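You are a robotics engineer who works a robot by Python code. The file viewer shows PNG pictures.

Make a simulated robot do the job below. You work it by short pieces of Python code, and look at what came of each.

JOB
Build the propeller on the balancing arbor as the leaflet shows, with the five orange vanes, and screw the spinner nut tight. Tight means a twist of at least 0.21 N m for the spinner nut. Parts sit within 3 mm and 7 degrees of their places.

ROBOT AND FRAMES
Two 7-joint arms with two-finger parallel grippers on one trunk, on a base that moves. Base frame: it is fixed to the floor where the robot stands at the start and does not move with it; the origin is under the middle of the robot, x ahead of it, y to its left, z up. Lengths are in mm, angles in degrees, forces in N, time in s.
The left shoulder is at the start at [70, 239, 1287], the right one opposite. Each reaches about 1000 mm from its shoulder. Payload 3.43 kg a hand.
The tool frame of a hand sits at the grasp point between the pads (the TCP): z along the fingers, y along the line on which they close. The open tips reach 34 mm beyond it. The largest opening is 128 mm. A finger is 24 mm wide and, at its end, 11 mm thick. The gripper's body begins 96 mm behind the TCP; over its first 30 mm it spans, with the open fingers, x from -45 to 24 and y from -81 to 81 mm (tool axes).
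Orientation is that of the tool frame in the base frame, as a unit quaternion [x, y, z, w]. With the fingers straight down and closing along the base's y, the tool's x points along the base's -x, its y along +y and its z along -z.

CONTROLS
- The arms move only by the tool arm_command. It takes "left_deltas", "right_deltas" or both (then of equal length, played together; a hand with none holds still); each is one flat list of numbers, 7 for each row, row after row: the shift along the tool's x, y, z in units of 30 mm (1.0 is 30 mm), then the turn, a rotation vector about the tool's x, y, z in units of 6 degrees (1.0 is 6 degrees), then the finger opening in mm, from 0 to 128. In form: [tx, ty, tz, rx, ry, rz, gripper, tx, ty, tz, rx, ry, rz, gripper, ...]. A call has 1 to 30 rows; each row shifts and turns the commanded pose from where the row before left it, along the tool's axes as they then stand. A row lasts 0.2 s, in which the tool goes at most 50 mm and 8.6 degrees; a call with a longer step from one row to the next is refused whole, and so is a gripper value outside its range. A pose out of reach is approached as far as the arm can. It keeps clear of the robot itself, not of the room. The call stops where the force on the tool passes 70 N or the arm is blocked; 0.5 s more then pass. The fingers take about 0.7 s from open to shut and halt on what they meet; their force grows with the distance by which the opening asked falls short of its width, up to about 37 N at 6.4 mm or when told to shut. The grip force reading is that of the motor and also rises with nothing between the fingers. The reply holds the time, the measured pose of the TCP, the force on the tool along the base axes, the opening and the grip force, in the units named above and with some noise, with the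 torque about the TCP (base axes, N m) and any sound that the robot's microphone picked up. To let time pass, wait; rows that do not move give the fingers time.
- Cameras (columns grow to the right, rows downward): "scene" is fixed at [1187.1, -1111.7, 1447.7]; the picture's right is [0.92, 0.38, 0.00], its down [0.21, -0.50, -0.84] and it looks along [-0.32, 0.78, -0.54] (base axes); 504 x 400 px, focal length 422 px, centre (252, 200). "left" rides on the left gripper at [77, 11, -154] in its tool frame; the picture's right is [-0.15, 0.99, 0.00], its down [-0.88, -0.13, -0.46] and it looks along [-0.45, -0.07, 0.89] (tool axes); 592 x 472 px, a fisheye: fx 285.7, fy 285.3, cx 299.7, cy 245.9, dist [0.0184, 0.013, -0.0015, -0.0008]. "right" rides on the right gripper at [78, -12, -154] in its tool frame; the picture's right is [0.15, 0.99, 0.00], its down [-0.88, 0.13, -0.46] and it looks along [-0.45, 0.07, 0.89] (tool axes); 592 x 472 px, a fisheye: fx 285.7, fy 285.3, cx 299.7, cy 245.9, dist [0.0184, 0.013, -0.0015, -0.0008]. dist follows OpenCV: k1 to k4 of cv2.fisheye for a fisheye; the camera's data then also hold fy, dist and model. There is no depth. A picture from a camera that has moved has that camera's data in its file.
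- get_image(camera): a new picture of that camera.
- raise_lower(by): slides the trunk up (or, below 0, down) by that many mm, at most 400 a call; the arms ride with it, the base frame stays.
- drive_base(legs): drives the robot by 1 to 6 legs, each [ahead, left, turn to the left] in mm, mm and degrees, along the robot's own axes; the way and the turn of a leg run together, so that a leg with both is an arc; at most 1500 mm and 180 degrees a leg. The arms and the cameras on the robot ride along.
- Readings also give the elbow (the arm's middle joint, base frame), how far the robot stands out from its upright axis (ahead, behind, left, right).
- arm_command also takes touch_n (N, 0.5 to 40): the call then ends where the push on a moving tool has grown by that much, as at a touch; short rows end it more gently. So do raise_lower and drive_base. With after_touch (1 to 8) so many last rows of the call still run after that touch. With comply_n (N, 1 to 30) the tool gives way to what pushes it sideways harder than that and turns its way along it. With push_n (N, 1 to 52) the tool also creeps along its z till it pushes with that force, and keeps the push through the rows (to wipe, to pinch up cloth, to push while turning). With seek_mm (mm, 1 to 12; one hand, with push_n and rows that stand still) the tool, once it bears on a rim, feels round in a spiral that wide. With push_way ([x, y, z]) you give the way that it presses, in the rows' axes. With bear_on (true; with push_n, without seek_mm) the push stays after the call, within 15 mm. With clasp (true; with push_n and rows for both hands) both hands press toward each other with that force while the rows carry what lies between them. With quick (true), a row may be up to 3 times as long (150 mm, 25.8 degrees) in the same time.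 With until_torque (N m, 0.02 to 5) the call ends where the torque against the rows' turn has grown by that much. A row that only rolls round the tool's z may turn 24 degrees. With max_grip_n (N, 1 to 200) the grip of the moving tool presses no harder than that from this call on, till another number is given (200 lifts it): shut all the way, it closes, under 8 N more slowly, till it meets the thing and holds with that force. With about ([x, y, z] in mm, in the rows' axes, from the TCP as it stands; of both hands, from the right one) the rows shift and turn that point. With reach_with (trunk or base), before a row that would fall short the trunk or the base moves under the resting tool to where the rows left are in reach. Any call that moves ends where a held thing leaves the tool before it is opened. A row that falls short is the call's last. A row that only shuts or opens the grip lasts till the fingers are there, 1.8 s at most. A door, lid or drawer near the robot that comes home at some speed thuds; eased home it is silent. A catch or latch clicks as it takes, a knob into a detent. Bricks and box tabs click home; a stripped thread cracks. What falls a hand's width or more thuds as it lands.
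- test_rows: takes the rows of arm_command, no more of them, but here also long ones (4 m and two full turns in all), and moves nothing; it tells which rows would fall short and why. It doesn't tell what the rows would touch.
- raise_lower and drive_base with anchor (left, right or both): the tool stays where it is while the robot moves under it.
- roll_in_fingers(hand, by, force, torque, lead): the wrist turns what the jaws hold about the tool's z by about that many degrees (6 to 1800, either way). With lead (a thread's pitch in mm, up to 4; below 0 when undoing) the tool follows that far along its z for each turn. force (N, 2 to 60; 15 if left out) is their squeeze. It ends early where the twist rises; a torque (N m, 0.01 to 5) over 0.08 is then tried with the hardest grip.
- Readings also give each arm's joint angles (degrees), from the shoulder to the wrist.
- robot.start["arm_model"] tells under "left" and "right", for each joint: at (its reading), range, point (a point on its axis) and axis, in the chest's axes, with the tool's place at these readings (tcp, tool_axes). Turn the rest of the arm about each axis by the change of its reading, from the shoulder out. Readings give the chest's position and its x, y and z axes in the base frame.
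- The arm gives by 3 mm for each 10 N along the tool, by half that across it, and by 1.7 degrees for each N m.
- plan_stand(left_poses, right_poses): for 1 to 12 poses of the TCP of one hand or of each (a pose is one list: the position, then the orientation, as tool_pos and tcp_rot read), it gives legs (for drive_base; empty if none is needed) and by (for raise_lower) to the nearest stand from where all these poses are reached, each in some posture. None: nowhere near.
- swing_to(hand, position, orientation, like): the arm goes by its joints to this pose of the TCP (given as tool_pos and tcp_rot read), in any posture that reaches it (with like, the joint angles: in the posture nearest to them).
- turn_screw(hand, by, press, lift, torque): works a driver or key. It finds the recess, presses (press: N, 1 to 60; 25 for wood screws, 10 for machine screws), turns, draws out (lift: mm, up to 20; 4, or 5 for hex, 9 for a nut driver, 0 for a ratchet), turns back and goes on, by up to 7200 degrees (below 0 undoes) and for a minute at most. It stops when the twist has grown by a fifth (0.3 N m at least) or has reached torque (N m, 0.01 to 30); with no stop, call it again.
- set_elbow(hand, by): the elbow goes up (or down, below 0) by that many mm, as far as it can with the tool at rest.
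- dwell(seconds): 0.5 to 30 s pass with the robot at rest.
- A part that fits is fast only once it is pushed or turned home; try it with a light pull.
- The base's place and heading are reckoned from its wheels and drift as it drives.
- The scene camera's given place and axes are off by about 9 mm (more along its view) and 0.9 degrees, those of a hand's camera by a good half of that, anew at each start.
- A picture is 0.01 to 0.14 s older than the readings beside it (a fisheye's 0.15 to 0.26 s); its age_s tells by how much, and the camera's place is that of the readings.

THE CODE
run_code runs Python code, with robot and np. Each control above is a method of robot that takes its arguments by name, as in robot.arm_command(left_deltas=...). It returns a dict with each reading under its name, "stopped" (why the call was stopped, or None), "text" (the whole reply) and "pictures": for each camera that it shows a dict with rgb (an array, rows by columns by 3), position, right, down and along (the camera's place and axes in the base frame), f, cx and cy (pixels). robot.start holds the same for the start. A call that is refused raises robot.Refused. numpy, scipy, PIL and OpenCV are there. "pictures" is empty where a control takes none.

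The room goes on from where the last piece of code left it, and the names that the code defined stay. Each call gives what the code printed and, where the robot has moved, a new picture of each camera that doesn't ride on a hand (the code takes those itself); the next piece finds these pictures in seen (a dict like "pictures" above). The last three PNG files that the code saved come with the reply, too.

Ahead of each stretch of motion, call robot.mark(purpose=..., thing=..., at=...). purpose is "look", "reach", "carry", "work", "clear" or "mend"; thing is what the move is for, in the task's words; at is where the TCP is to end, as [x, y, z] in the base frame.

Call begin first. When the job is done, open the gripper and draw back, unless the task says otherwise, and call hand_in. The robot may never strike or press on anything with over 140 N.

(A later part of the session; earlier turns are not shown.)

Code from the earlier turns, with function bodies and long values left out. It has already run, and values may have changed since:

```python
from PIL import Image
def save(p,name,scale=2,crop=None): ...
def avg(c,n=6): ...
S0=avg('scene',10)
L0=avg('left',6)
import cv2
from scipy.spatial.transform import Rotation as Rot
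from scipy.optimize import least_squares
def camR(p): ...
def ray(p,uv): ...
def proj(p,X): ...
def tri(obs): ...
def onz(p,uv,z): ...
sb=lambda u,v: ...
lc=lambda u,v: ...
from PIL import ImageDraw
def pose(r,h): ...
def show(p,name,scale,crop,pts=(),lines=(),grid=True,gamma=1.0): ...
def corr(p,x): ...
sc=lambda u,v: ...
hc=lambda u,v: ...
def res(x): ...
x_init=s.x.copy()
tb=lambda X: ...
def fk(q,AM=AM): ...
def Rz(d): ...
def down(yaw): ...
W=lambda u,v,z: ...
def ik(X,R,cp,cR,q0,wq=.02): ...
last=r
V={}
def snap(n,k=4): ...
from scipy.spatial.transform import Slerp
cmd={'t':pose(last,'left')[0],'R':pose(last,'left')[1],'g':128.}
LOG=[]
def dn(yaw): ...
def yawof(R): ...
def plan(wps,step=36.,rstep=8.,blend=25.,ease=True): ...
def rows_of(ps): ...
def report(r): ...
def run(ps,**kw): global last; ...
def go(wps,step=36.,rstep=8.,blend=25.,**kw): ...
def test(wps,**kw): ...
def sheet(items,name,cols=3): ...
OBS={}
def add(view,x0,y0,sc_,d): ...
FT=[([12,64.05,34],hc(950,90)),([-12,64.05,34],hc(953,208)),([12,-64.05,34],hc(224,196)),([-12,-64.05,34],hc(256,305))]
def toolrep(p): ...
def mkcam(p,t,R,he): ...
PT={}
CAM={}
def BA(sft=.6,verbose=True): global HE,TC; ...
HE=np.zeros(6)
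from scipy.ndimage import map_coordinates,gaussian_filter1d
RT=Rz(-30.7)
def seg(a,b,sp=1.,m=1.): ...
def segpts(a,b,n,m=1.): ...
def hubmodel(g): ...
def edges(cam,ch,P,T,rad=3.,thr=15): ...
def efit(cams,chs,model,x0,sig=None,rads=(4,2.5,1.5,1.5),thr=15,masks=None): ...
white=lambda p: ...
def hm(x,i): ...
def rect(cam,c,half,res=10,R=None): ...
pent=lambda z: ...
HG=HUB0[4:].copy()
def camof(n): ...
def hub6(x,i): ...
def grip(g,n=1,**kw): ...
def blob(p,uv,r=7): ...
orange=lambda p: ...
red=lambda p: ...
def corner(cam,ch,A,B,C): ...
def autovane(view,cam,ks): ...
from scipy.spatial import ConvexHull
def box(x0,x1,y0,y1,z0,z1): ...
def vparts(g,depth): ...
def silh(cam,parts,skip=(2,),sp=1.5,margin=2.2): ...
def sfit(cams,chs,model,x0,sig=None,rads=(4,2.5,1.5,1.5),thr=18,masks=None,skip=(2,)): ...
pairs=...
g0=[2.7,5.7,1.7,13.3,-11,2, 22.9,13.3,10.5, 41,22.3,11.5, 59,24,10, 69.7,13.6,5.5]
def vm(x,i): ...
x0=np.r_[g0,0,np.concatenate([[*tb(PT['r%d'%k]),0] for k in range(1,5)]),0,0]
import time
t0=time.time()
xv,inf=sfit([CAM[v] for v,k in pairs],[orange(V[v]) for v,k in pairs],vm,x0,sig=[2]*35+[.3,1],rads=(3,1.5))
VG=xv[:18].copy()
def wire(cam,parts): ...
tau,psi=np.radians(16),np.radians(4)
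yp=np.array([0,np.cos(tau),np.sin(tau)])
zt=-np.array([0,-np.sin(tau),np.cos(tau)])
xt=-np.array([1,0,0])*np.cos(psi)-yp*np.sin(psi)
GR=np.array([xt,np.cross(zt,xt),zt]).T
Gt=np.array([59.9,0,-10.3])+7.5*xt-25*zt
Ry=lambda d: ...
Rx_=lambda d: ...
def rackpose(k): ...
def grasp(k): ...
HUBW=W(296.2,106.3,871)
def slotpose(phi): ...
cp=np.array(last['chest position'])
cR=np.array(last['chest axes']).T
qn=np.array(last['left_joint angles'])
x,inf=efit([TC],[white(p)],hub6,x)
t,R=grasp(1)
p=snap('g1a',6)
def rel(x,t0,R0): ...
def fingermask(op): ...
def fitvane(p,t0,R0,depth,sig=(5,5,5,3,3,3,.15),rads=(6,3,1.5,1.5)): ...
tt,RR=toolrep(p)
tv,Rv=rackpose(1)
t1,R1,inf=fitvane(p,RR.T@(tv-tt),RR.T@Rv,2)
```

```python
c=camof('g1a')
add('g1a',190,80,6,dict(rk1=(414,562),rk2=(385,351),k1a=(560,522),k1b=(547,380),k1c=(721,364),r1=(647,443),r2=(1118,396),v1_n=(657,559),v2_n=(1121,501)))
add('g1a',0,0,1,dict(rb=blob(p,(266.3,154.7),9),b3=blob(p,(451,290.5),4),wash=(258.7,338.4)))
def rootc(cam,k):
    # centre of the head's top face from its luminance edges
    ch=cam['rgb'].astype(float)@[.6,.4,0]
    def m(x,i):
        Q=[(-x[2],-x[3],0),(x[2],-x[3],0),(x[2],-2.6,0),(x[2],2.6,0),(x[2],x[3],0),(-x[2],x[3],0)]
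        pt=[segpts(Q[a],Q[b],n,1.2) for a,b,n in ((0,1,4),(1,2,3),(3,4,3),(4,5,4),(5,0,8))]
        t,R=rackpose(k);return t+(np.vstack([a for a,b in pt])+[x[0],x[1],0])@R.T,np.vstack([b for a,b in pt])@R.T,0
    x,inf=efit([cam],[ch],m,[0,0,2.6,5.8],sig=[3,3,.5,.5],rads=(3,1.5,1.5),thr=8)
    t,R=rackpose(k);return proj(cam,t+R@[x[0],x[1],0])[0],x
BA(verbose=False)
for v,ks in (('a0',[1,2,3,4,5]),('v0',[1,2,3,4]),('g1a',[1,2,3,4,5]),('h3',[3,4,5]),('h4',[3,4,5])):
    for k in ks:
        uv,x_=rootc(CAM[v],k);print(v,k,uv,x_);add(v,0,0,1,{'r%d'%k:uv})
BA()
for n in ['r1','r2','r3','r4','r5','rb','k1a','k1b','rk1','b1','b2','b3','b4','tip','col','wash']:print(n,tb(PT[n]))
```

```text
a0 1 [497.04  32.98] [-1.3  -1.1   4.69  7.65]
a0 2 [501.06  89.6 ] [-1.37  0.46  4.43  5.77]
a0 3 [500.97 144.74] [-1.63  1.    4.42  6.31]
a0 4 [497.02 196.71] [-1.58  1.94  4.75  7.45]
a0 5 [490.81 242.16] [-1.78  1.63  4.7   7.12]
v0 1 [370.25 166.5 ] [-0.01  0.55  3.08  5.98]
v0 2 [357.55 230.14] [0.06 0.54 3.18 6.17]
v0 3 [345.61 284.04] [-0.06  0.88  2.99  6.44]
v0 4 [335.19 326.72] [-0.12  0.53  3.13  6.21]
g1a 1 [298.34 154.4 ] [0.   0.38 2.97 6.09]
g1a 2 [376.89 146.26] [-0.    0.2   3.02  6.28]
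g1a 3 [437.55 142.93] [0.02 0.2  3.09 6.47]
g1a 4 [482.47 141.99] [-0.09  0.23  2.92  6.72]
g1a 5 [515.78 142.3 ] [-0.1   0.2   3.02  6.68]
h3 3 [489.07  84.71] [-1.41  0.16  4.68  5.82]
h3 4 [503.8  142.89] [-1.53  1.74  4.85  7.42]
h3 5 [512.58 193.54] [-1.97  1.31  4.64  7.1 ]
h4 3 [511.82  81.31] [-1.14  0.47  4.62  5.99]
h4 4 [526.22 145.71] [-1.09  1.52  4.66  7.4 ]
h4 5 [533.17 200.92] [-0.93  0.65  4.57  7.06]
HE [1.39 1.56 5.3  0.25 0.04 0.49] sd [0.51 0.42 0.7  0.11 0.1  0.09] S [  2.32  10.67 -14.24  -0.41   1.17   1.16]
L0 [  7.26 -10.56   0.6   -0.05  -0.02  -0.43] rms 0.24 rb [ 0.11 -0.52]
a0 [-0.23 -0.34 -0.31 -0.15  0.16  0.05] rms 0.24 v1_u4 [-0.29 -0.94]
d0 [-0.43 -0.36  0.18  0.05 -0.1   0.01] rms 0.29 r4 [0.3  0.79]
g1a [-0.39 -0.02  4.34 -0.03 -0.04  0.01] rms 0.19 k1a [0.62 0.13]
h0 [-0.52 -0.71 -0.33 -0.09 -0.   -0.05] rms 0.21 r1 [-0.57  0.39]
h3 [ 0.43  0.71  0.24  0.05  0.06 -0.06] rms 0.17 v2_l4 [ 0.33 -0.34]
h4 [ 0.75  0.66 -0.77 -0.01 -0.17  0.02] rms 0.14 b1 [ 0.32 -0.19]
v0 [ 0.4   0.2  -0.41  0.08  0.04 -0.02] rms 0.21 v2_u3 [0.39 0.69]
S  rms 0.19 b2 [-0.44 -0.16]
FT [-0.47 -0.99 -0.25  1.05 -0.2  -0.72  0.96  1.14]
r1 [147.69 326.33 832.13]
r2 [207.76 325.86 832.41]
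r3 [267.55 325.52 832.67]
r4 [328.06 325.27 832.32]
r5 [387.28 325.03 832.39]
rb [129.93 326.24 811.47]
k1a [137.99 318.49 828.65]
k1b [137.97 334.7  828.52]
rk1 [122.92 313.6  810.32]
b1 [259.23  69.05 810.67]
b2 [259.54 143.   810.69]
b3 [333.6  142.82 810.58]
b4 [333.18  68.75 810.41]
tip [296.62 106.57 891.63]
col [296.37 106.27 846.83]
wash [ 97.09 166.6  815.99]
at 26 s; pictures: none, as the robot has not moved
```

```python
for v in ('a0','h3','h4'):
    for k in range(1,6): OBS['r%d'%k].pop(v,None)
add('a0',400,0,6,dict(r1=(574,207),r2=(599,536),r3=(599,865),r4=(577,1172),r5=(538,1446)))
print(p['position'],p['age_s'],last['chest position'],last['chest axes'],last['trunk travel left (down, up)'])
last=robot.dwell(seconds=.5);report(last)
p2=snap('g1b',4);print(p2['position'],p2['age_s'])
t2,R2,inf=fitvane(p2,t1,R1,2);print(inf['x'])
for c_,r_ in LOG:
    t_,R_,_=fk(np.array(r_['left_joint angles']));cR_=np.array(r_['chest axes']).T
    print(r_['t'],RT.T@(cR_@t_+r_['chest position']-np.array(r_['left_tool_pos'])),r_['chest position'])
```

```text
[ 785.5 -216.2 1016.7] 0.224 [162.1, -432.7, 1284.8] [[0.8559, -0.5172, -0.0028], [0.5172, 0.8559, -0.0003], [0.0026, -0.0012, 1.0]] [-766.0, 174.0]
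t 26.7 tb [130.71 274.62 866.4 ] yaw -86.7 err [-0.3   1.86 -4.8 ] rerr [-0.38 -0.08 -0.11] 
  F [-0.3, -0.3, -0.3] M [0.02, 0.0, -0.04] open 59.4 gf 0.0 q [46.3, 77.6, -75.0, 124.8, 51.5, -63.5, -31.1] elbow [-165.  496. 1208.] stopped None
   left_mean force [0.17, 0.09, 0.3]
   right_mean force [0.01, 0.03, 0.04]
[ 785.2 -216.3 1016.7] 0.202
[ 0.74 -0.21  4.22 -0.27 -0.01  0.13  0.06]
6.7 [-2.58  2.59  3.59] [162.7, -434.1, 1287.0]
9.3 [-4.41  3.82  1.81] [161.4, -431.8, 1286.8]
11.2 [-5.22  0.11 -0.67] [160.3, -433.4, 1285.7]
12.8 [-3.91  0.63  0.71] [160.2, -433.3, 1285.7]
13.9 [-4.38  0.78  1.15] [160.2, -433.2, 1285.7]
17.3 [-4.66  0.43  3.77] [160.7, -433.9, 1287.4]
19.4 [-3.06  3.19  1.98] [163.3, -434.0, 1285.4]
21.7 [-4.86  0.95  3.81] [159.9, -434.3, 1287.0]
23.1 [-1.99  3.97  2.58] [163.2, -433.5, 1285.0]
26.2 [-3.83  1.99  0.57] [162.1, -432.7, 1284.8]
at 27 s; pictures: scene
```

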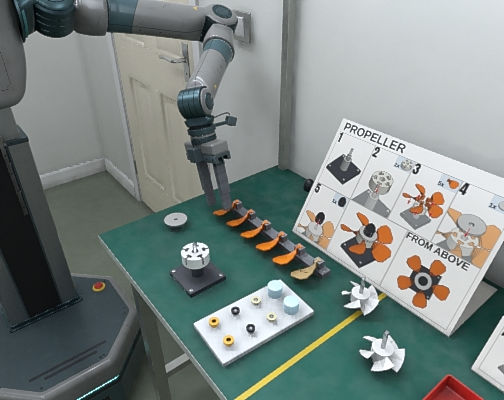

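```python
VS={'L0':[8,8,1.5,.3,.3,.8],'g1a':[3,3,6,.3,.3,.3]}
for v in ['d0','a0','v0','h0','h3','h4']: VS[v]=[1.3,1.3,1.3,.2,.2,.2]
from scipy.sparse import lil_matrix
def BA(sft=.6,verbose=True):
    global HE,TC
    views=sorted({v for o in OBS.values() for v in o if v!='S'})
    names=[n for n in OBS if len(OBS[n])>1]
    rep={v:toolrep(V[v]) for v in views}
    def cams(x):
        C={'S':corr(S0,x[6:12])}
        for i,v in enumerate(views):
            d=x[12+6*i:18+6*i];C[v]=mkcam(V[v],rep[v][0]+d[:3],Rot.from_rotvec(np.radians(d[3:])).as_matrix()@rep[v][1],x[:6])
        return C
    m=12+6*len(views);x0=np.zeros(m);x0[6:12]=x_init[:6];x0[:6]=HE;C=cams(x0)
    X0=np.array([tri([(C[v],uv) for v,uv in OBS[n].items()])[0] for n in names])
    idx={v:[i for i,n in enumerate(names) if v in OBS[n]] for v in C};uvs={v:np.array([OBS[names[i]][v] for i in idx[v]]) for v in C}
    sig=np.r_[[4,4,4,.6,.6,.6],[12,12,16,1,1,1],np.concatenate([VS.get(v,[.6,.6,.6,.12,.12,.12]) for v in views])]
    def f(x):
        C=cams(x);X=x[m:].reshape(-1,3);out=[x[:m]/sig]
        for v in C: out.append(((proj(C[v],X[idx[v]])-uvs[v])/.3).ravel())
        tc=mkcam(L0,np.zeros(3),np.eye(3),x[:6])
        out.append(((proj(tc,[a for a,b in FT])-np.array([b for a,b in FT]))/sft).ravel())
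        return np.concatenate(out)
    s=least_squares(f,np.r_[x0,X0.ravel()],loss='soft_l1',f_scale=2)
    HE=s.x[:6].copy();CAM.update(cams(s.x));X=s.x[m:].reshape(-1,3);PT.update(zip(names,X));TC=mkcam(L0,np.zeros(3),np.eye(3),HE)
    sd=np.sqrt(np.diag(np.linalg.inv(s.jac.T@s.jac)))
    print('HE',HE,'sd',sd[:6],'S',s.x[6:12])
    if verbose:
        for i,v in enumerate(views+['S']):
            e=proj(CAM[v],X[idx[v]])-uvs[v];k=np.argmax(np.hypot(*e.T))
            print(v,s.x[12+6*i:18+6*i] if v!='S' else '','rms %.2f'%np.sqrt((e**2).mean()),names[idx[v][k]],e[k])
        print('FT',(proj(TC,[a for a,b in FT])-np.array([b for a,b in FT])).ravel())
def lk(v1,v2,names=None,win=15):
    names=names or [n for n in OBS if v1 in OBS[n]]
    a=np.array([OBS[n][v1] for n in names],np.float32)-.5;b=(proj(camof(v2),[PT[n] for n in names])-.5).astype(np.float32)
    g=lambda v:cv2.cvtColor(V[v]['rgb'],cv2.COLOR_RGB2GRAY)
    b2,st_,er=cv2.calcOpticalFlowPyrLK(g(v1),g(v2),a.reshape(-1,1,2),b.reshape(-1,1,2).copy(),winSize=(win,win),maxLevel=0,flags=cv2.OPTFLOW_USE_INITIAL_FLOW)
    add(v2,.5,.5,1,{n:u for n,u,u0,s_ in zip(names,b2[:,0],b,st_) if s_ and np.linalg.norm(u-u0)<3})
lk('g1a','g1b')
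for v in ['h5','h6']:
    c=camof(v);add(v,0,0,1,{n:blob(V[v],proj(c,PT[n])[0],8) for n in ['b1','b2']});autovane(v,c,[1,2,3,4,5])
add('h5',240,180,6,dict(tip=(340,461)));add('h4',240,180,10,dict(tip=(570,642)))
c=camof('h1');x,inf=efit([TC],[white(V['h1'])],hub6,[0,0,15.5,90,0,0,0]);add('h1',0,0,1,dict(hub=proj(TC,x[:3])[0],rb=blob(V['h1'],proj(c,PT['rb'])[0],7)));autovane('h1',c,[1,2])
BA()
for n in ['r1','r2','r3','r4','r5','rb','k1a','k1b','rk1','b1','b2','b3','b4','tip','col','wash','hub']:print(n,tb(PT[n]))
pairs=[('a0',1),('a0',2),('a0',3),('a0',4),('v0',1),('v0',2),('v0',3),('h0',1),('h3',2),('h3',3),('h3',4),('h6',2),('h6',3),('h6',4),('g1b',1),('g1b',2),('g1b',3),('g1a',1),('h1',1)]
xv,inf=sfit([CAM[v] for v,k in pairs],[orange(V[v]) for v,k in pairs],vm,xv,sig=[2]*35+[.3,1],rads=(3,1.5),masks=[fingermask(V[v]['open']) for v,k in pairs])
print(xv[:6],xv[6:18].reshape(4,3),xv[18],xv[19:35].reshape(4,4),xv[35:],inf['n'],inf['rms'])
VG=xv[:18].copy()
```

```text
HE [1.82 1.33 5.36 0.16 0.11 0.43] sd [0.49 0.43 0.69 0.11 0.11 0.1 ] S [  1.78  11.62 -11.64  -0.37   1.18   1.15]
L0 [  6.99 -11.38   0.4   -0.03  -0.01  -0.47] rms 0.25 tip [-0.22 -0.48]
a0 [-0.54 -0.48  0.13 -0.06  0.04  0.01] rms 0.19 v1_u4 [-0.37 -0.94]
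d0 [-0.4  -0.42  0.15  0.06 -0.14 -0.  ] rms 0.20 v4_l4 [ 0.09 -0.66]
g1a [-0.32 -0.55  4.1  -0.03  0.09 -0.02] rms 0.11 k1a [0.35 0.09]
g1b [ 0.16  0.11 -0.    0.03 -0.01 -0.06] rms 0.14 k1a [0.41 0.08]
h0 [-0.41 -1.25 -0.67 -0.14  0.03 -0.08] rms 0.22 rk2 [-0.34  0.69]
h1 [-0.36 -0.07  0.02 -0.    0.01 -0.  ] rms 0.12 v1_u4 [0.04 0.33]
h3 [ 0.51  0.84  0.87  0.07 -0.   -0.03] rms 0.15 v2_l4 [ 0.33 -0.26]
h4 [ 0.66  1.02 -0.63 -0.05 -0.36 -0.02] rms 0.17 v2_u4 [0.25 0.49]
h5 [-0.27 -0.09 -0.06 -0.02  0.09  0.07] rms 0.17 v4_u4 [0.07 0.52]
h6 [ 0.32  0.15  0.13  0.04 -0.06  0.05] rms 0.18 v2_u4 [-0.43 -0.6 ]
v0 [ 0.66  0.24 -0.67  0.04  0.15 -0.06] rms 0.21 v2_u3 [0.39 0.82]
S  rms 0.17 b2 [-0.37 -0.21]
FT [-0.38 -0.76 -0.24  1.24 -0.08 -0.73  1.03  1.11]
r1 [148.06 325.87 831.59]
r2 [207.56 325.53 832.22]
r3 [267.4  325.27 832.32]
r4 [326.91 325.02 832.41]
r5 [386.77 324.73 832.12]
rb [129.86 325.96 812.14]
k1a [137.75 318.33 829.31]
k1b [137.85 334.43 829.24]
rk1 [122.92 313.31 811.12]
b1 [259.42  69.08 810.84]
b2 [259.55 143.11 810.93]
b3 [333.61 142.83 810.87]
b4 [333.27  68.77 810.73]
tip [296.6  106.33 891.73]
col [296.45 106.29 846.88]
wash [ 97.27 166.63 816.5 ]
hub [ 91.08 401.81 821.1 ]
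[  2.96   6.     2.16  12.77 -10.32   1.29] [[24.21 13.51 11.56]
 [41.33 22.08 12.78]
 [59.54 24.2  10.56]
 [69.79 14.09  5.67]] -0.008536583109166572 [[147.89 325.91 831.92  -0.35]
 [207.61 325.45 832.13  -0.39]
 [267.31 325.28 832.17  -0.41]
 [327.26 325.28 831.8   -0.45]] [-0.1   1.68] 2393 0.16840293577324422
at 27 s; pictures: none, as the robot has not moved
```

```python
def rackpose(k): return W(147.9+59.8*(k-1),325.8-.25*(k-1),832.05),RT@Rz(-90.35)@Ry(1.6)
Gt=np.array([59.55,0,-10.3])+7.5*xt-25*zt
def still(n=2): return [(cmd['t'],cmd['R'],cmd['g'])]*n
def go(wps,step=36.,rstep=8.,blend=25.,settle=2,**kw):
    ps=plan(wps,step,rstep,blend);return run(ps+[ps[-1]]*settle,**kw)
cmd['t'],cmd['R']=CAM['g1b']['tt'].copy(),CAM['g1b']['RR'].copy()
t,R=grasp(1)
print([tb(t+R@np.array(a)) for a in ([12,-40,34],[-12,-40,34],[-12,40,34],[12,40,34])])
r=go([(t-14*R[:,2],R,60),(t,R,60)],step=8,blend=3,touch_n=5)
p=snap('g1c',6)
t1,R1,inf=fitvane(p,-GR.T@Gt,GR.T,2);print(inf['x'],inf['n'],inf['rms'])
def contacts(t,R): print('l2,u2,l3,u3 in tool',[ (t+R@[VG[6+3*j],s*VG[7+3*j],VG[4]+s*VG[8+3*j]]).round(1).tolist() for j in (1,2) for s in (-1,1)])
contacts(t1,R1)
sheet([(p,5,(200,120,400,300),(),wire(TC,inf['parts'])),(p['S'],8,(190,160,260,245))],'a.png',2)
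```

```text
[array([110.46, 284.  , 800.54]), array([111.92, 260.05, 800.33]), array([188.67, 264.54, 822.48]), array([187.2 , 288.5 , 822.68])]
t 28.4 tb [141.74 270.94 845.2 ] yaw -86.4 err [ 0.07 -2.93  1.02] rerr [ 0.   -0.04  0.26] 
  F [0.3, 1.1, -0.3] M [-0.01, 0.02, 0.01] open 59.4 gf 0.0 q [45.2, 74.6, -75.5, 121.8, 49.3, -63.5, -30.3] elbow [-150.  488. 1190.] stopped None
   left_mean force [-0.08, 0.01, -0.51]
   right_mean force [-0.18, 0.25, -0.14]
   left joints allow a turn about the tool's z of [150.0, -210.0]
[-1.34 -0.07 -2.52  0.29 -0.6  -0.59  0.11] 203 0.12424594118371389
l2,u2,l3,u3 in tool [[13.8, -24.3, 33.2], [10.2, 25.0, 20.6], [-4.2, -27.1, 30.3], [-8.1, 25.0, 23.1]]
at 28 s; pictures: scene, a.png
```

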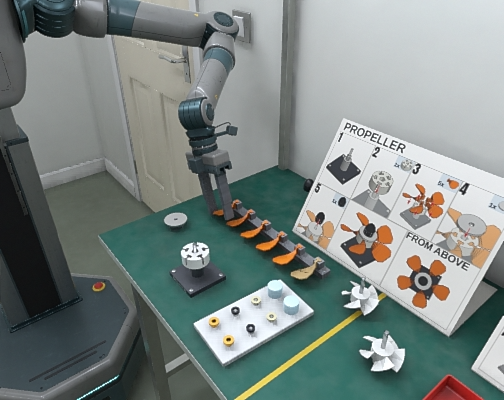

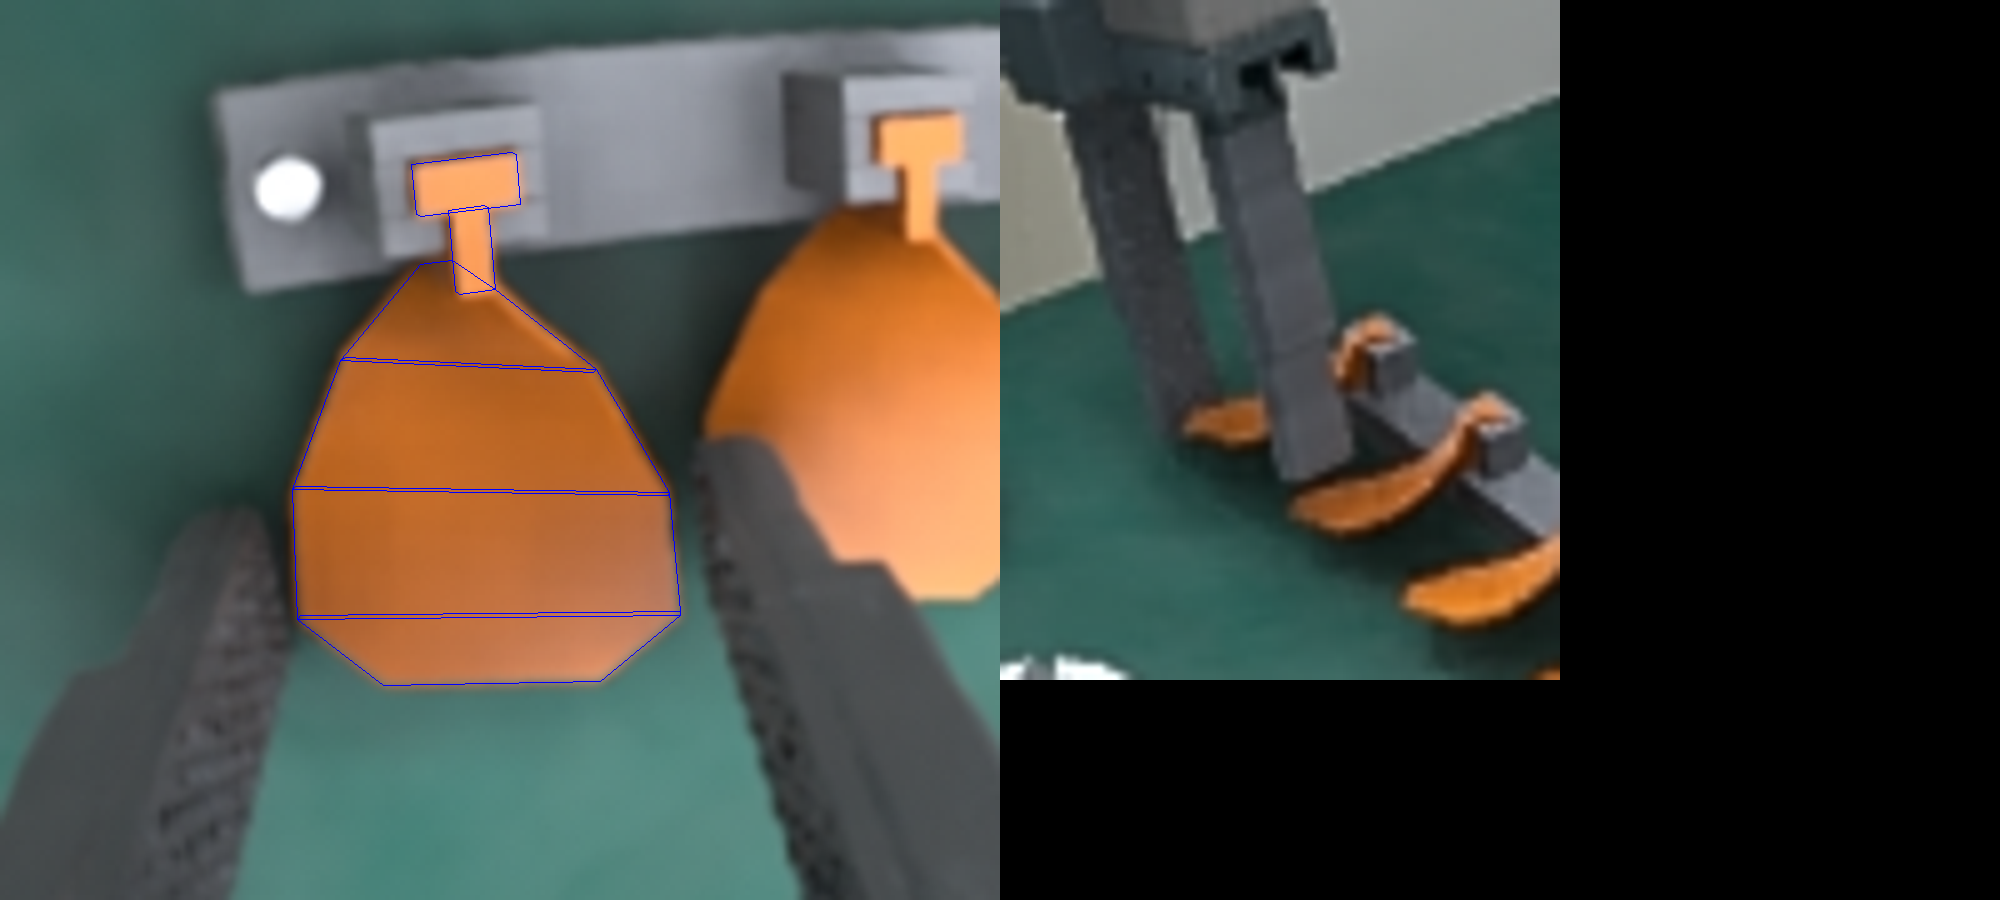

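```python
ps=plan([(cmd['t']+cmd['R']@[.8,-1,1.2],None,58)],step=2)
r=run(ps+[ps[-1]]+[(ps[-1][0],ps[-1][1],0.)]*3,max_grip_n=30)
p=snap('g1d',6)
t2,R2,inf=fitvane(p,-GR.T@Gt,GR.T,2);print(inf['x'],inf['n'],inf['rms']);contacts(t2,R2)
tt,RR=toolrep(p);print('vane in world',tb(tt+RR@t2),np.degrees(Rot.from_matrix((RT@Rz(-90.35)).T@RR@R2).as_rotvec()))
show(p,'a.png',6,(200,120,400,300),(),wire(TC,inf['parts']))
```

```text
t 29.8 tb [139.53 271.72 843.4 ] yaw -86.6 err [-1.24 -2.14  0.64] rerr [0.12 0.02 0.11] 
  F [-0.6, -1.7, 1.6] M [-0.01, -0.07, -0.02] open 50.0 gf 29.0 q [45.1, 74.6, -75.5, 121.6, 49.4, -63.4, -30.6] elbow [-150.  488. 1190.] stopped None
   left_mean force [-0.44, -0.64, 1.44]
   right_mean force [-0.23, -0.01, 0.33]
   left joints allow a turn about the tool's z of [150.0, -210.0]
[-0.87 -0.18 -0.64  1.03 -0.36 -0.21  0.07] 157 0.0921728164741837
l2,u2,l3,u3 in tool [[13.2, -23.5, 32.0], [9.8, 25.7, 18.7], [-4.8, -26.3, 29.2], [-8.5, 25.8, 21.3]]
vane in world [147.37 325.4  830.81] [ 0.95  1.33 -0.04]
at 30 s; pictures: scene, a.png
```

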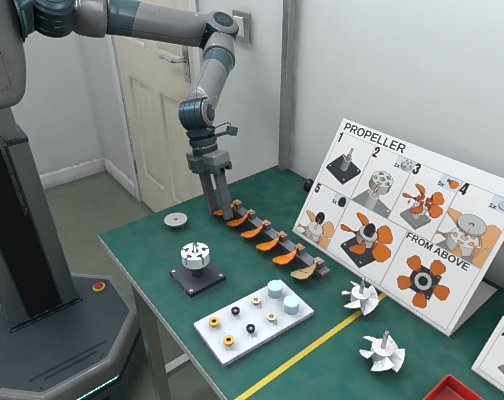

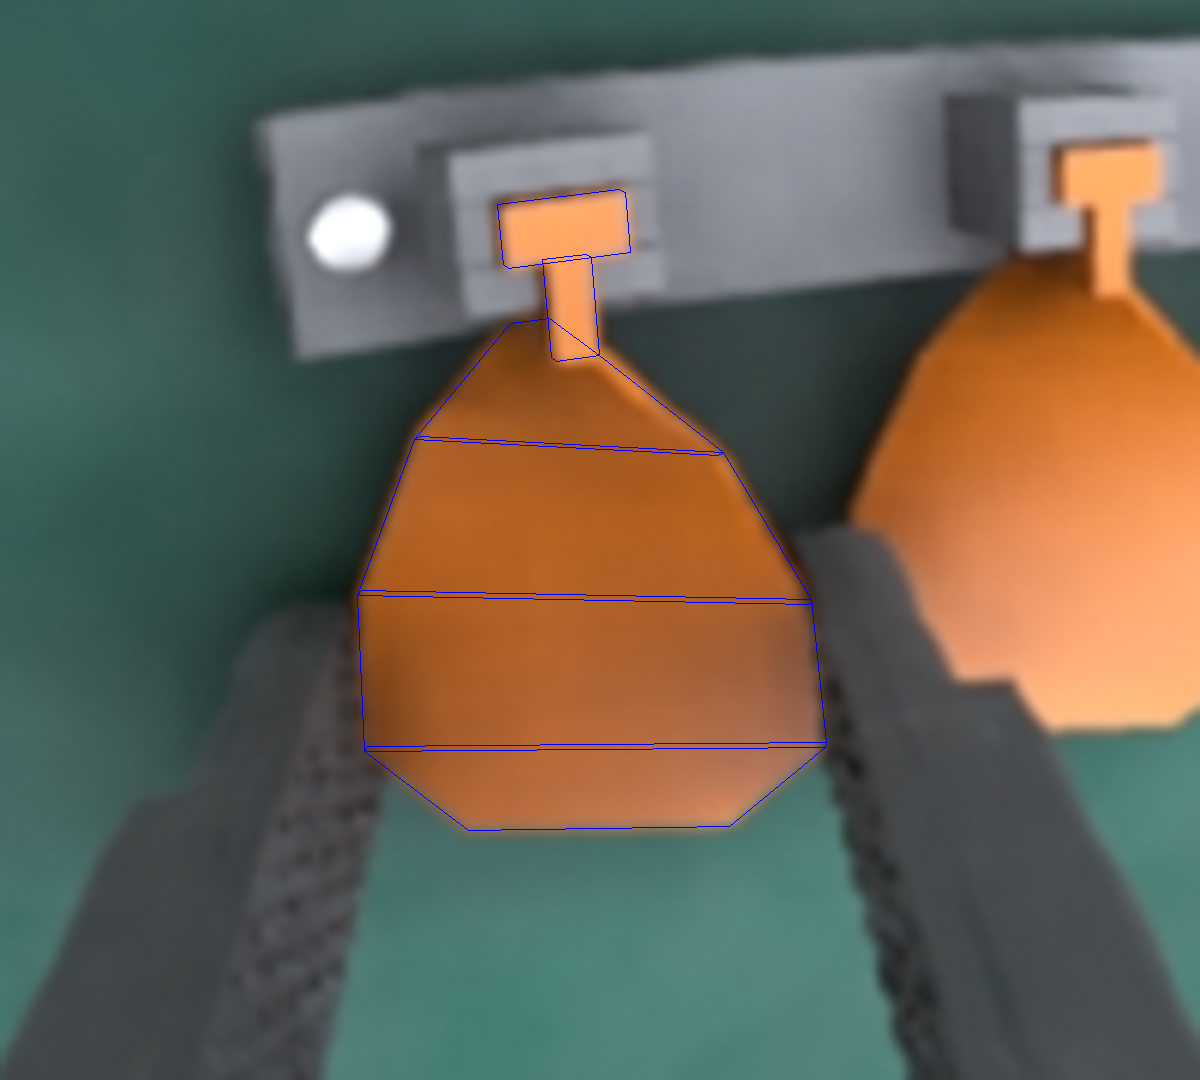

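```python
ts,Rs=slotpose(-72)
robot.mark(purpose='carry',thing='orange vane',at=(ts+Rs@Gt).tolist())
r=go([(cmd['t']+[0,0,26],None)],step=3.5,touch_n=7)
p=snap('g1e',8)
t3,R3,inf=fitvane(p,t2,R2,20);print(inf['x'],inf['n'],inf['rms']);contacts(t3,R3)
tt,RR=toolrep(p);print('vane in world',tb(tt+RR@t3),np.degrees(Rot.from_matrix((RT@Rz(-90.35)).T@RR@R3).as_rotvec()))
sheet([(p,5,(225,120,375,280),(),wire(TC,inf['parts'])),(p,12,(260,130,325,195))],'a.png',2)
show(p['S'],'b.png',12,(195,170,275,235))
```

```text
t 32.2 tb [139.61 273.16 869.3 ] yaw -86.6 err [-0.44 -0.94  0.54] rerr [0.12 0.02 0.11] 
  F [-0.1, -0.1, -0.9] M [0.0, 0.02, 0.0] open 50.0 gf 30.0 q [47.0, 76.1, -74.1, 123.8, 52.2, -65.7, -31.3] elbow [-156.  493. 1202.] stopped None
   left_mean force [0.24, 0.05, -0.07]
   right_mean force [-0.14, -0.23, 0.05]
   left joints allow a turn about the tool's z of [140.0, -210.0]
[-0.05 -0.29  2.06 -0.97  1.04  0.34 -0.24] 175 0.09710459198241149
l2,u2,l3,u3 in tool [[13.6, -23.5, 30.2], [9.9, 25.9, 17.8], [-4.5, -26.2, 27.8], [-8.3, 26.0, 20.7]]
vane in world [146.95 326.68 858.17] [-0.09  2.35  0.27]
at 32 s; pictures: scene, a.png, b.png
```

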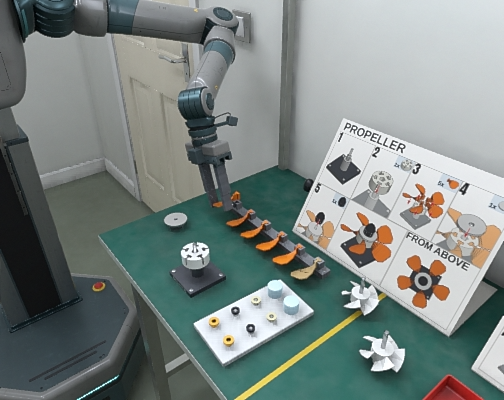

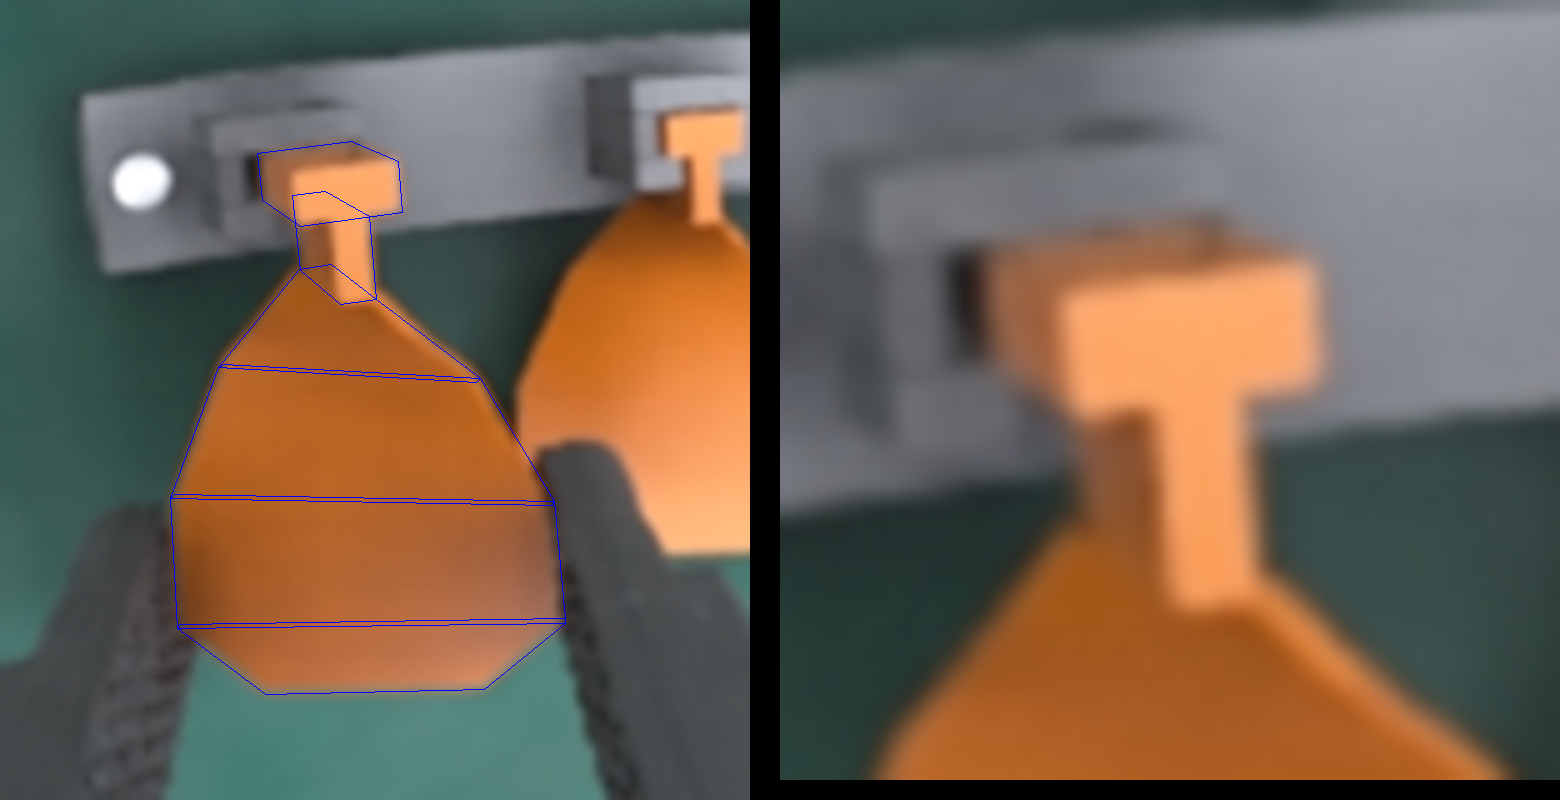

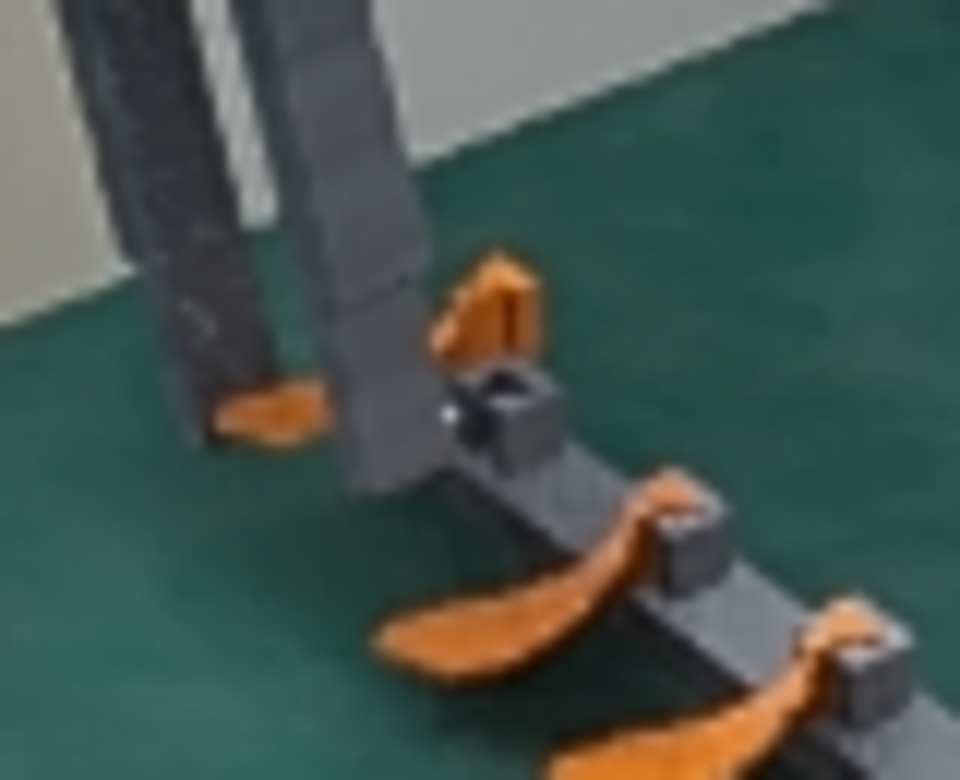

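```python
from scipy.special import erf
lum=lambda p:p['rgb'].astype(float)@[.299,.587,.114]
def profile(cam,ch,t,R,a,b,d,ss):
    P,_=segpts(a,b,12,0);X=P[None]+ss[:,None,None]*np.array(d)[None,None]
    uv=proj(cam,t+X.reshape(-1,3)@R.T)-.5
    return map_coordinates(ch,[uv[:,1],uv[:,0]],order=3).reshape(len(ss),-1).mean(1)
def plot(curves,ss,w=640,h=400):
    im=Image.new('RGB',(w,h),'white');d=ImageDraw.Draw(im);X=lambda s:(s-ss[0])/(ss[-1]-ss[0])*w
    for s_ in range(int(np.ceil(ss[0])),int(ss[-1])+1): d.line([X(s_),0,X(s_),h],fill=(210,210,210));d.text((X(s_)+2,h-12),str(s_),fill=0)
    for y,c in curves: d.line(list(zip(X(ss),h-(y+50)/310*h)),fill=c,width=2)
    return im
def profs(ps,t,R,name):
    S=Image.new('RGB',(1300,820),'gray')
    for i,(a,b,d,ss) in enumerate([((0,-4.5,0),(0,0,0),(1,0,0),np.arange(-9,3,.05)),((-1.8,0,0),(0,0,0),(0,1,0),np.arange(-14,10,.05)),((5,0,0),(8,0,0),(0,1,0),np.arange(-10,6,.05)),((0,-8,-10.3-3.2),(0,8,-10.3+3.2),(1,0,0),np.arange(65,75,.05))]):
        cs=[]
        for p,(c1,c2) in zip(ps,[('black','red'),('blue','magenta'),('green','orange')]):
            cs+=[(profile(TC,lum(p),t,R,a,b,d,ss),c1),(profile(TC,orange(p),t,R,a,b,d,ss),c2)]
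        S.paste(plot(cs,ss),(650*(i%2),410*(i//2)))
    S.save(name)
profs([V['g1e'],V['g1d']],t2,R2,'a.png')
for v in ['g1c','g1d','g1e']:
    lk('g1b',v,['rb','rk1','rk2','r2','r3','r4','r5','v2_n'],11)
BA(verbose=False)
for v in ['g1c','g1d','g1e']:
    c=CAM[v];print(v,tb(c['tt']),RT.T@(c['tt']-toolrep(V[v])[0]),np.degrees(Rot.from_matrix(c['RR']@grasp(1)[1].T).as_rotvec())@RT)
    t_,R_,inf=fitvane(V[v],t2,R2,2 if v!='g1e' else 20);print('   vane',tb(c['tt']+c['RR']@t_),np.degrees(Rot.from_matrix((RT@Rz(-90.35)).T@c['RR']@R_).as_rotvec()),inf['x'][6])
```

```text
HE [1.92 1.48 5.39 0.15 0.09 0.41] sd [0.46 0.42 0.69 0.11 0.11 0.09] S [  2.06  11.2  -11.46  -0.4    1.16   1.15]
g1c [140.69 271.75 844.6 ] [-0.24 -0.01  0.06] [0.06 0.04 0.17]
   vane [148.26 325.67 830.05] [ 0.2   1.06 -0.43] 0.11015941007512711
g1d [140.39 272.37 843.65] [0.37 0.27 0.16] [0.1  0.08 0.16]
   vane [147.84 325.77 831.02] [ 0.92  1.35 -0.05] 0.06332545131360288
g1e [140.43 273.13 869.24] [ 0.53 -0.24  0.42] [0.07 0.13 0.17]
   vane [147.53 326.53 858.67] [-0.11  2.39  0.34] -0.2416163415047881
at 32 s; pictures: a.png
```

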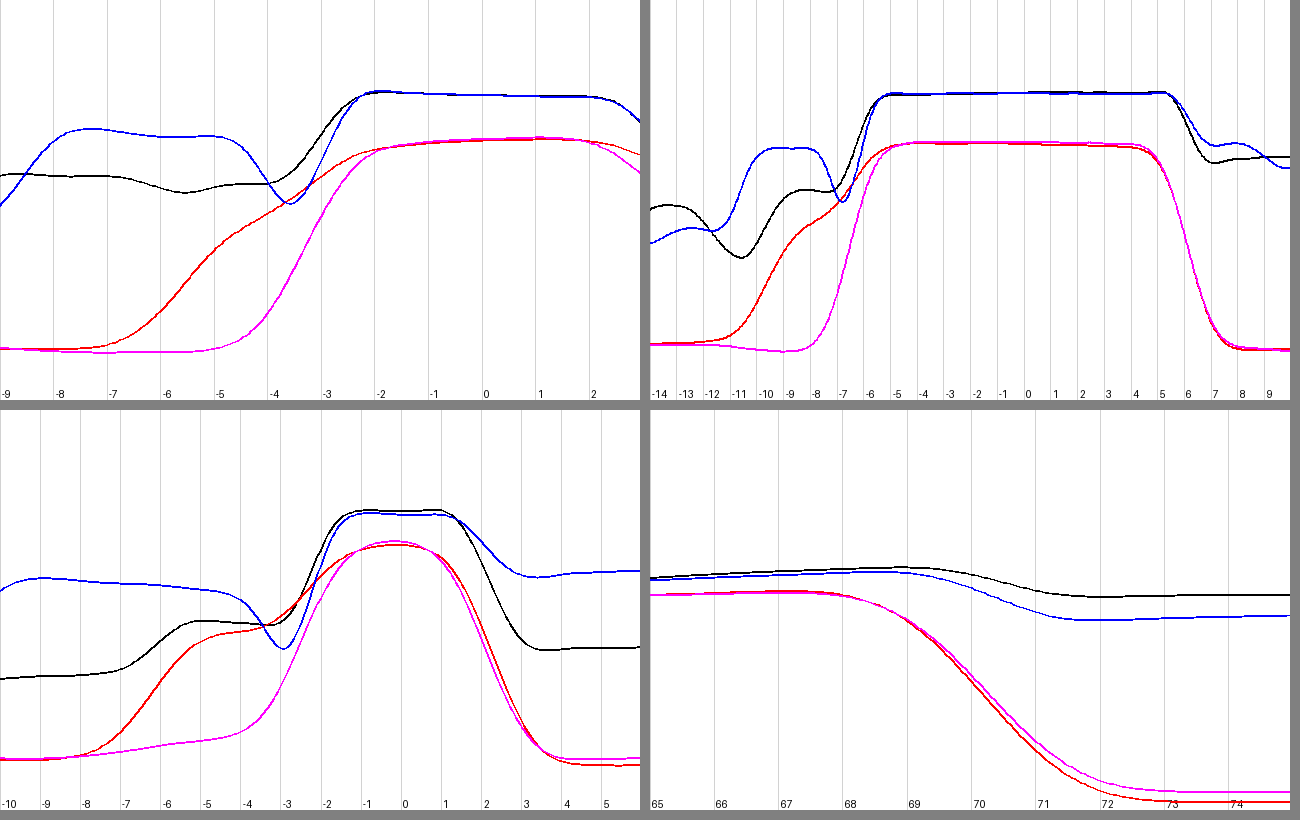

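```python
HX,HY,NW,RDp=2.85,5.9,2.0,20.
def stepfit(ss,y,s0s):
    def f(x):
        A=np.c_[np.ones(len(ss)),np.array([erf((ss-s0)/x[-1]) for s0 in x[:-1]]).T]
        return np.r_[A@np.linalg.lstsq(A,y,rcond=None)[0]-y,(x[:-1]-s0s)*1.,(x[-1]-.9)*5]
    return least_squares(f,np.r_[s0s,.9]).x[:-1]
def rootmeas(p,t,R,bottom=True):
    Lm,Or=lum(p),orange(p);M=[]
    def one(ch,a,b,d,lo,hi,s0s,mp,kind):
        ss=np.arange(lo,hi,.1);s_=stepfit(ss,profile(TC,ch,t,R,a,b,d,ss),np.array(s0s,float))[0]
        m=(np.array(a)+b)/2+s_*np.array(d);uv=proj(TC,t+R@m)[0];e=proj(TC,t+R@(m+.1*(np.array(b)-a)))[0]-uv;n=np.array([-e[1],e[0]])/np.linalg.norm(e)
        M.append((np.array(mp,float),uv,n,kind,s_))
    def topc(X):
        o=R.T@(TC['position']-t);X=np.array(X,float);return o+(X-o)*o[2]/(o[2]-X[2])
    one(Lm,(0,-4.5,0),(0,1,0),(1,0,0),-4.2,-1,[-HX],(-HX-.1,-1.75,0),'tb')
    one(Lm,(-1.8,0,0),(0,0,0),(0,1,0),-7.8,-4,[-HY],(-.9,-HY-.1,0),'tl')
    one(Lm,(5,0,0),(9,0,0),(0,1,0),-4,0,[-NW],(7,-NW-.1,0),'tn')
    one(Or,(-1.2,0,0),(1.2,0,0),(0,1,0),3.5,9,[HY],(0,HY+.1,0),'tr')
    one(Or,(5,0,0),(9,0,0),(0,1,0),0,5,[NW],(7,NW+.1,0),'tm')
    if bottom:
        one(Or,(0,-5,0),(0,0,0),(1,0,0),-8.5,0,[topc((-HX,0,-RDp))[0],-HX],(-HX-.15,1,-RDp),'bb')
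        one(Or,(-2,0,0),(-.8,0,0),(0,1,0),-13,-3,[topc((0,-HY,-RDp))[1],-HY],(1,-HY-.15,-RDp),'bl')
        one(Or,(4.5,0,0),(7,0,0),(0,1,0),-9.5,0,[topc((0,-NW,-RDp))[1],-NW],(9,-NW-.15,-RDp),'bn')
    return M
def rootfit(p,t0,R0,sz=.5,srot=.7,bottom=True,verbose=True):
    t,R,inf=fitvane(p,t0,R0,20,sig=(3,3,sz/4,srot/4,srot/4,3,.15),rads=(4,2,1.5))
    e,n,I,J,F=inf['E'][0];A=np.vstack(vparts(VG,20));k=I>=16;Pb=(A[I]*(1-F)+A[J]*F)[k];e,n=e[k],n[k]
    M=rootmeas(p,t,R,bottom);Pm=np.array([m[0] for m in M]);em=np.array([m[1] for m in M]);nm=np.array([m[2] for m in M]);sg=np.array([.15 if m[3][0]=='t' else .25 for m in M])
    def f(x):
        t,R=rel(x,t0,R0)
        return np.r_[((proj(TC,t+Pm@R.T)-em)*nm).sum(1)/sg,(((proj(TC,t+Pb@R.T)-e)*n).sum(1)+x[6])/1.2,x/[3,3,sz,srot,srot,3,.3]]
    s=least_squares(f,np.zeros(7))
    if verbose: print('rootfit',s.x,'res px',s.fun[:len(M)]*sg)
    return rel(s.x,t0,R0)
c=CAM['g1d'];tv,Rv=rackpose(1);tp,Rp=c['RR'].T@(tv-c['tt']),c['RR'].T@Rv
tI,RI=rootfit(V['g1e'],tp,Rp)
rootfit(V['g1e'],tp,Rp,3,3)
print(tI,tI+RI@[0,0,-20])
```

```text
rootfit [-0.19 -0.38  0.11  0.88 -0.03  0.15 -0.19] res px [ 0.04 -0.31 -0.12  0.14  0.29 -0.21  0.08  0.09]
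rootfit [-0.23 -0.46  0.41  1.1   0.09  0.13 -0.21] res px [ 0.05 -0.27 -0.1   0.11  0.31 -0.28  0.02 -0.01]
[52.94  6.81 14.47] [53.25  1.63 33.79]
at 32 s; pictures: none, as the robot has not moved
```

```python
print(RT.T@(CAM['g1e']['tt']-cmd['t']),RT.T@np.degrees(Rot.from_matrix(CAM['g1e']['RR']@cmd['R'].T).as_rotvec()))
cmd['t'],cmd['R']=CAM['g1e']['tt'].copy(),CAM['g1e']['RR'].copy()
def hubw(x,i):
    P,T=hubmodel(HG);R=RT@Rot.from_rotvec(np.radians([x[4],x[5],0])).as_matrix()@Rz(x[3]);return W(*x[:3])+P@R.T,T@R.T,x[6]
xh,inf=efit([CAM['h6']],[white(V['h6'])],hubw,[296.4,106.2,871,0,0,0,0]);print(xh)
HUBW=W(*xh[:3])
def target(phi,h,droop=.4):
    R=RT@Rz(phi+xh[3]);Rv=R@Ry(droop);tv=HUBW+R@[18.45,0,h]+Rv@[0,0,20]
    Rt=Rv@RI.T;return tv-Rt@tI,Rt
PHI=-72
t,R=target(PHI,4)
ps=plan([(cmd['t']+[0,0,55],None),(cmd['t']*.7+t*.3+[0,0,75],Slerp([0,1],Rot.from_matrix([cmd['R'],R]))(.3).as_matrix()),(t+[0,0,48],R),(t+[0,0,14],R)],step=30,blend=16)
ps+=[(t+[0,0,h],R,0.) for h in (7,2.5,0,0,0)]
r=run(ps)
p=snap('s1a',8)
def vanemask(t,R):
    H=[ConvexHull(proj(TC,t+P@R.T),qhull_options='QJ') for P in vparts(VG,20)]
    return lambda e,n:np.all([(e@h.equations[:,:2].T+h.equations[:,2]).max(1)>2.5 for h in H],0)
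def measure(p,phi,name='a.png'):
    tt,RR=toolrep(p);c=mkcam(p,tt,RR,HE);vmk=vanemask(tI,RI);Or=orange(p)
    Hs=ConvexHull(proj(c,[HUBW+[5*np.cos(a),5*np.sin(a),z] for a in np.arange(0,6.28,.5) for z in (-3,22)]))
    def mk(e,n):
        q=e-1.5*n-.5
        return vmk(e,n)&((e@Hs.equations[:,:2].T+Hs.equations[:,2]).max(1)>1)&(map_coordinates(Or,[q[:,1],q[:,0]],order=1)<28)
    x,inf=efit([c],[lum(p)],hubw,[*xh[:4],0,0,-.1],sig=[3,3,.7,2,.15,.15,.3],masks=[mk])
    R=RT@Rz(phi+x[3]);so=W(*x[:3])+R@[(HG[1]+HG[2])/2,0,0]
    d=R.T@(tt+RR@(tI+RI@[0,0,-20])-so);rv=np.degrees(Rot.from_matrix(R.T@RR@RI).as_rotvec())
    print('hub',x,inf['n'],'%.2f'%inf['rms'],'\n root bottom in slot frame',d,'top',R.T@(tt+RR@tI-so),'rot',rv)
    u=proj(c,so)[0];cr=(u[0]-55,u[1]-85,u[0]+55,u[1]+45);us=proj(CAM['S'],HUBW)[0]
    sheet([(p,8,cr,inf['E'][0][0][inf['E'][0][2]][::3],[(proj(TC,tI+np.array([(13,-NW,z),(HX,-NW,z),(HX,-HY,z),(-HX,-HY,z),(-HX,HY,z),(HX,HY,z),(HX,NW,z),(13,NW,z)])@RI.T),k) for z,k in ((0,1),(-20,3))]),(p['S'],9,(us[0]-45,us[1]-55,us[0]+45,us[1]+45))],name,2)
    return d,rv,R
tI,RI=rootfit(p,tI,RI,.3,.3,bottom=False)
d,rv,Rs=measure(p,PHI)
```

```text
[ 0.92 -1.06  0.48] [0.07 0.13 0.17]
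[296.47 106.11 871.65   0.13  -0.05  -0.22  -0.16]
t 36.6 tb [312.35  32.76 907.3 ] yaw -68.1 err [-1.53 -2.38 -1.02] rerr [ 0.16 -0.5  -0.16] 
  F [-1.2, -0.5, 0.9] M [0.02, -0.03, -0.01] open 50.0 gf 29.2 q [63.3, 34.6, -74.5, 101.6, 53.0, -92.1, -5.3] elbow [  73.  298. 1127.] stopped None
   left_mean force [-0.43, -0.15, -0.12]
   right_mean force [0.03, 0.06, 0.04]
   left joints allow a turn about the tool's z of [180.0, -210.0]
rootfit [-0.03 -0.12 -0.03  0.02  0.02  0.1  -0.22] res px [ 0.01 -0.06  0.13  0.11 -0.18]
hub [296.75 106.5  872.5    0.04   0.07  -0.08  -0.14] 236 0.10 
 root bottom in slot frame [ 1.89 -0.61  2.39] top [ 2.14 -0.76 22.39] rot [0.45 0.71 0.03]
at 37 s; pictures: scene, a.png
```

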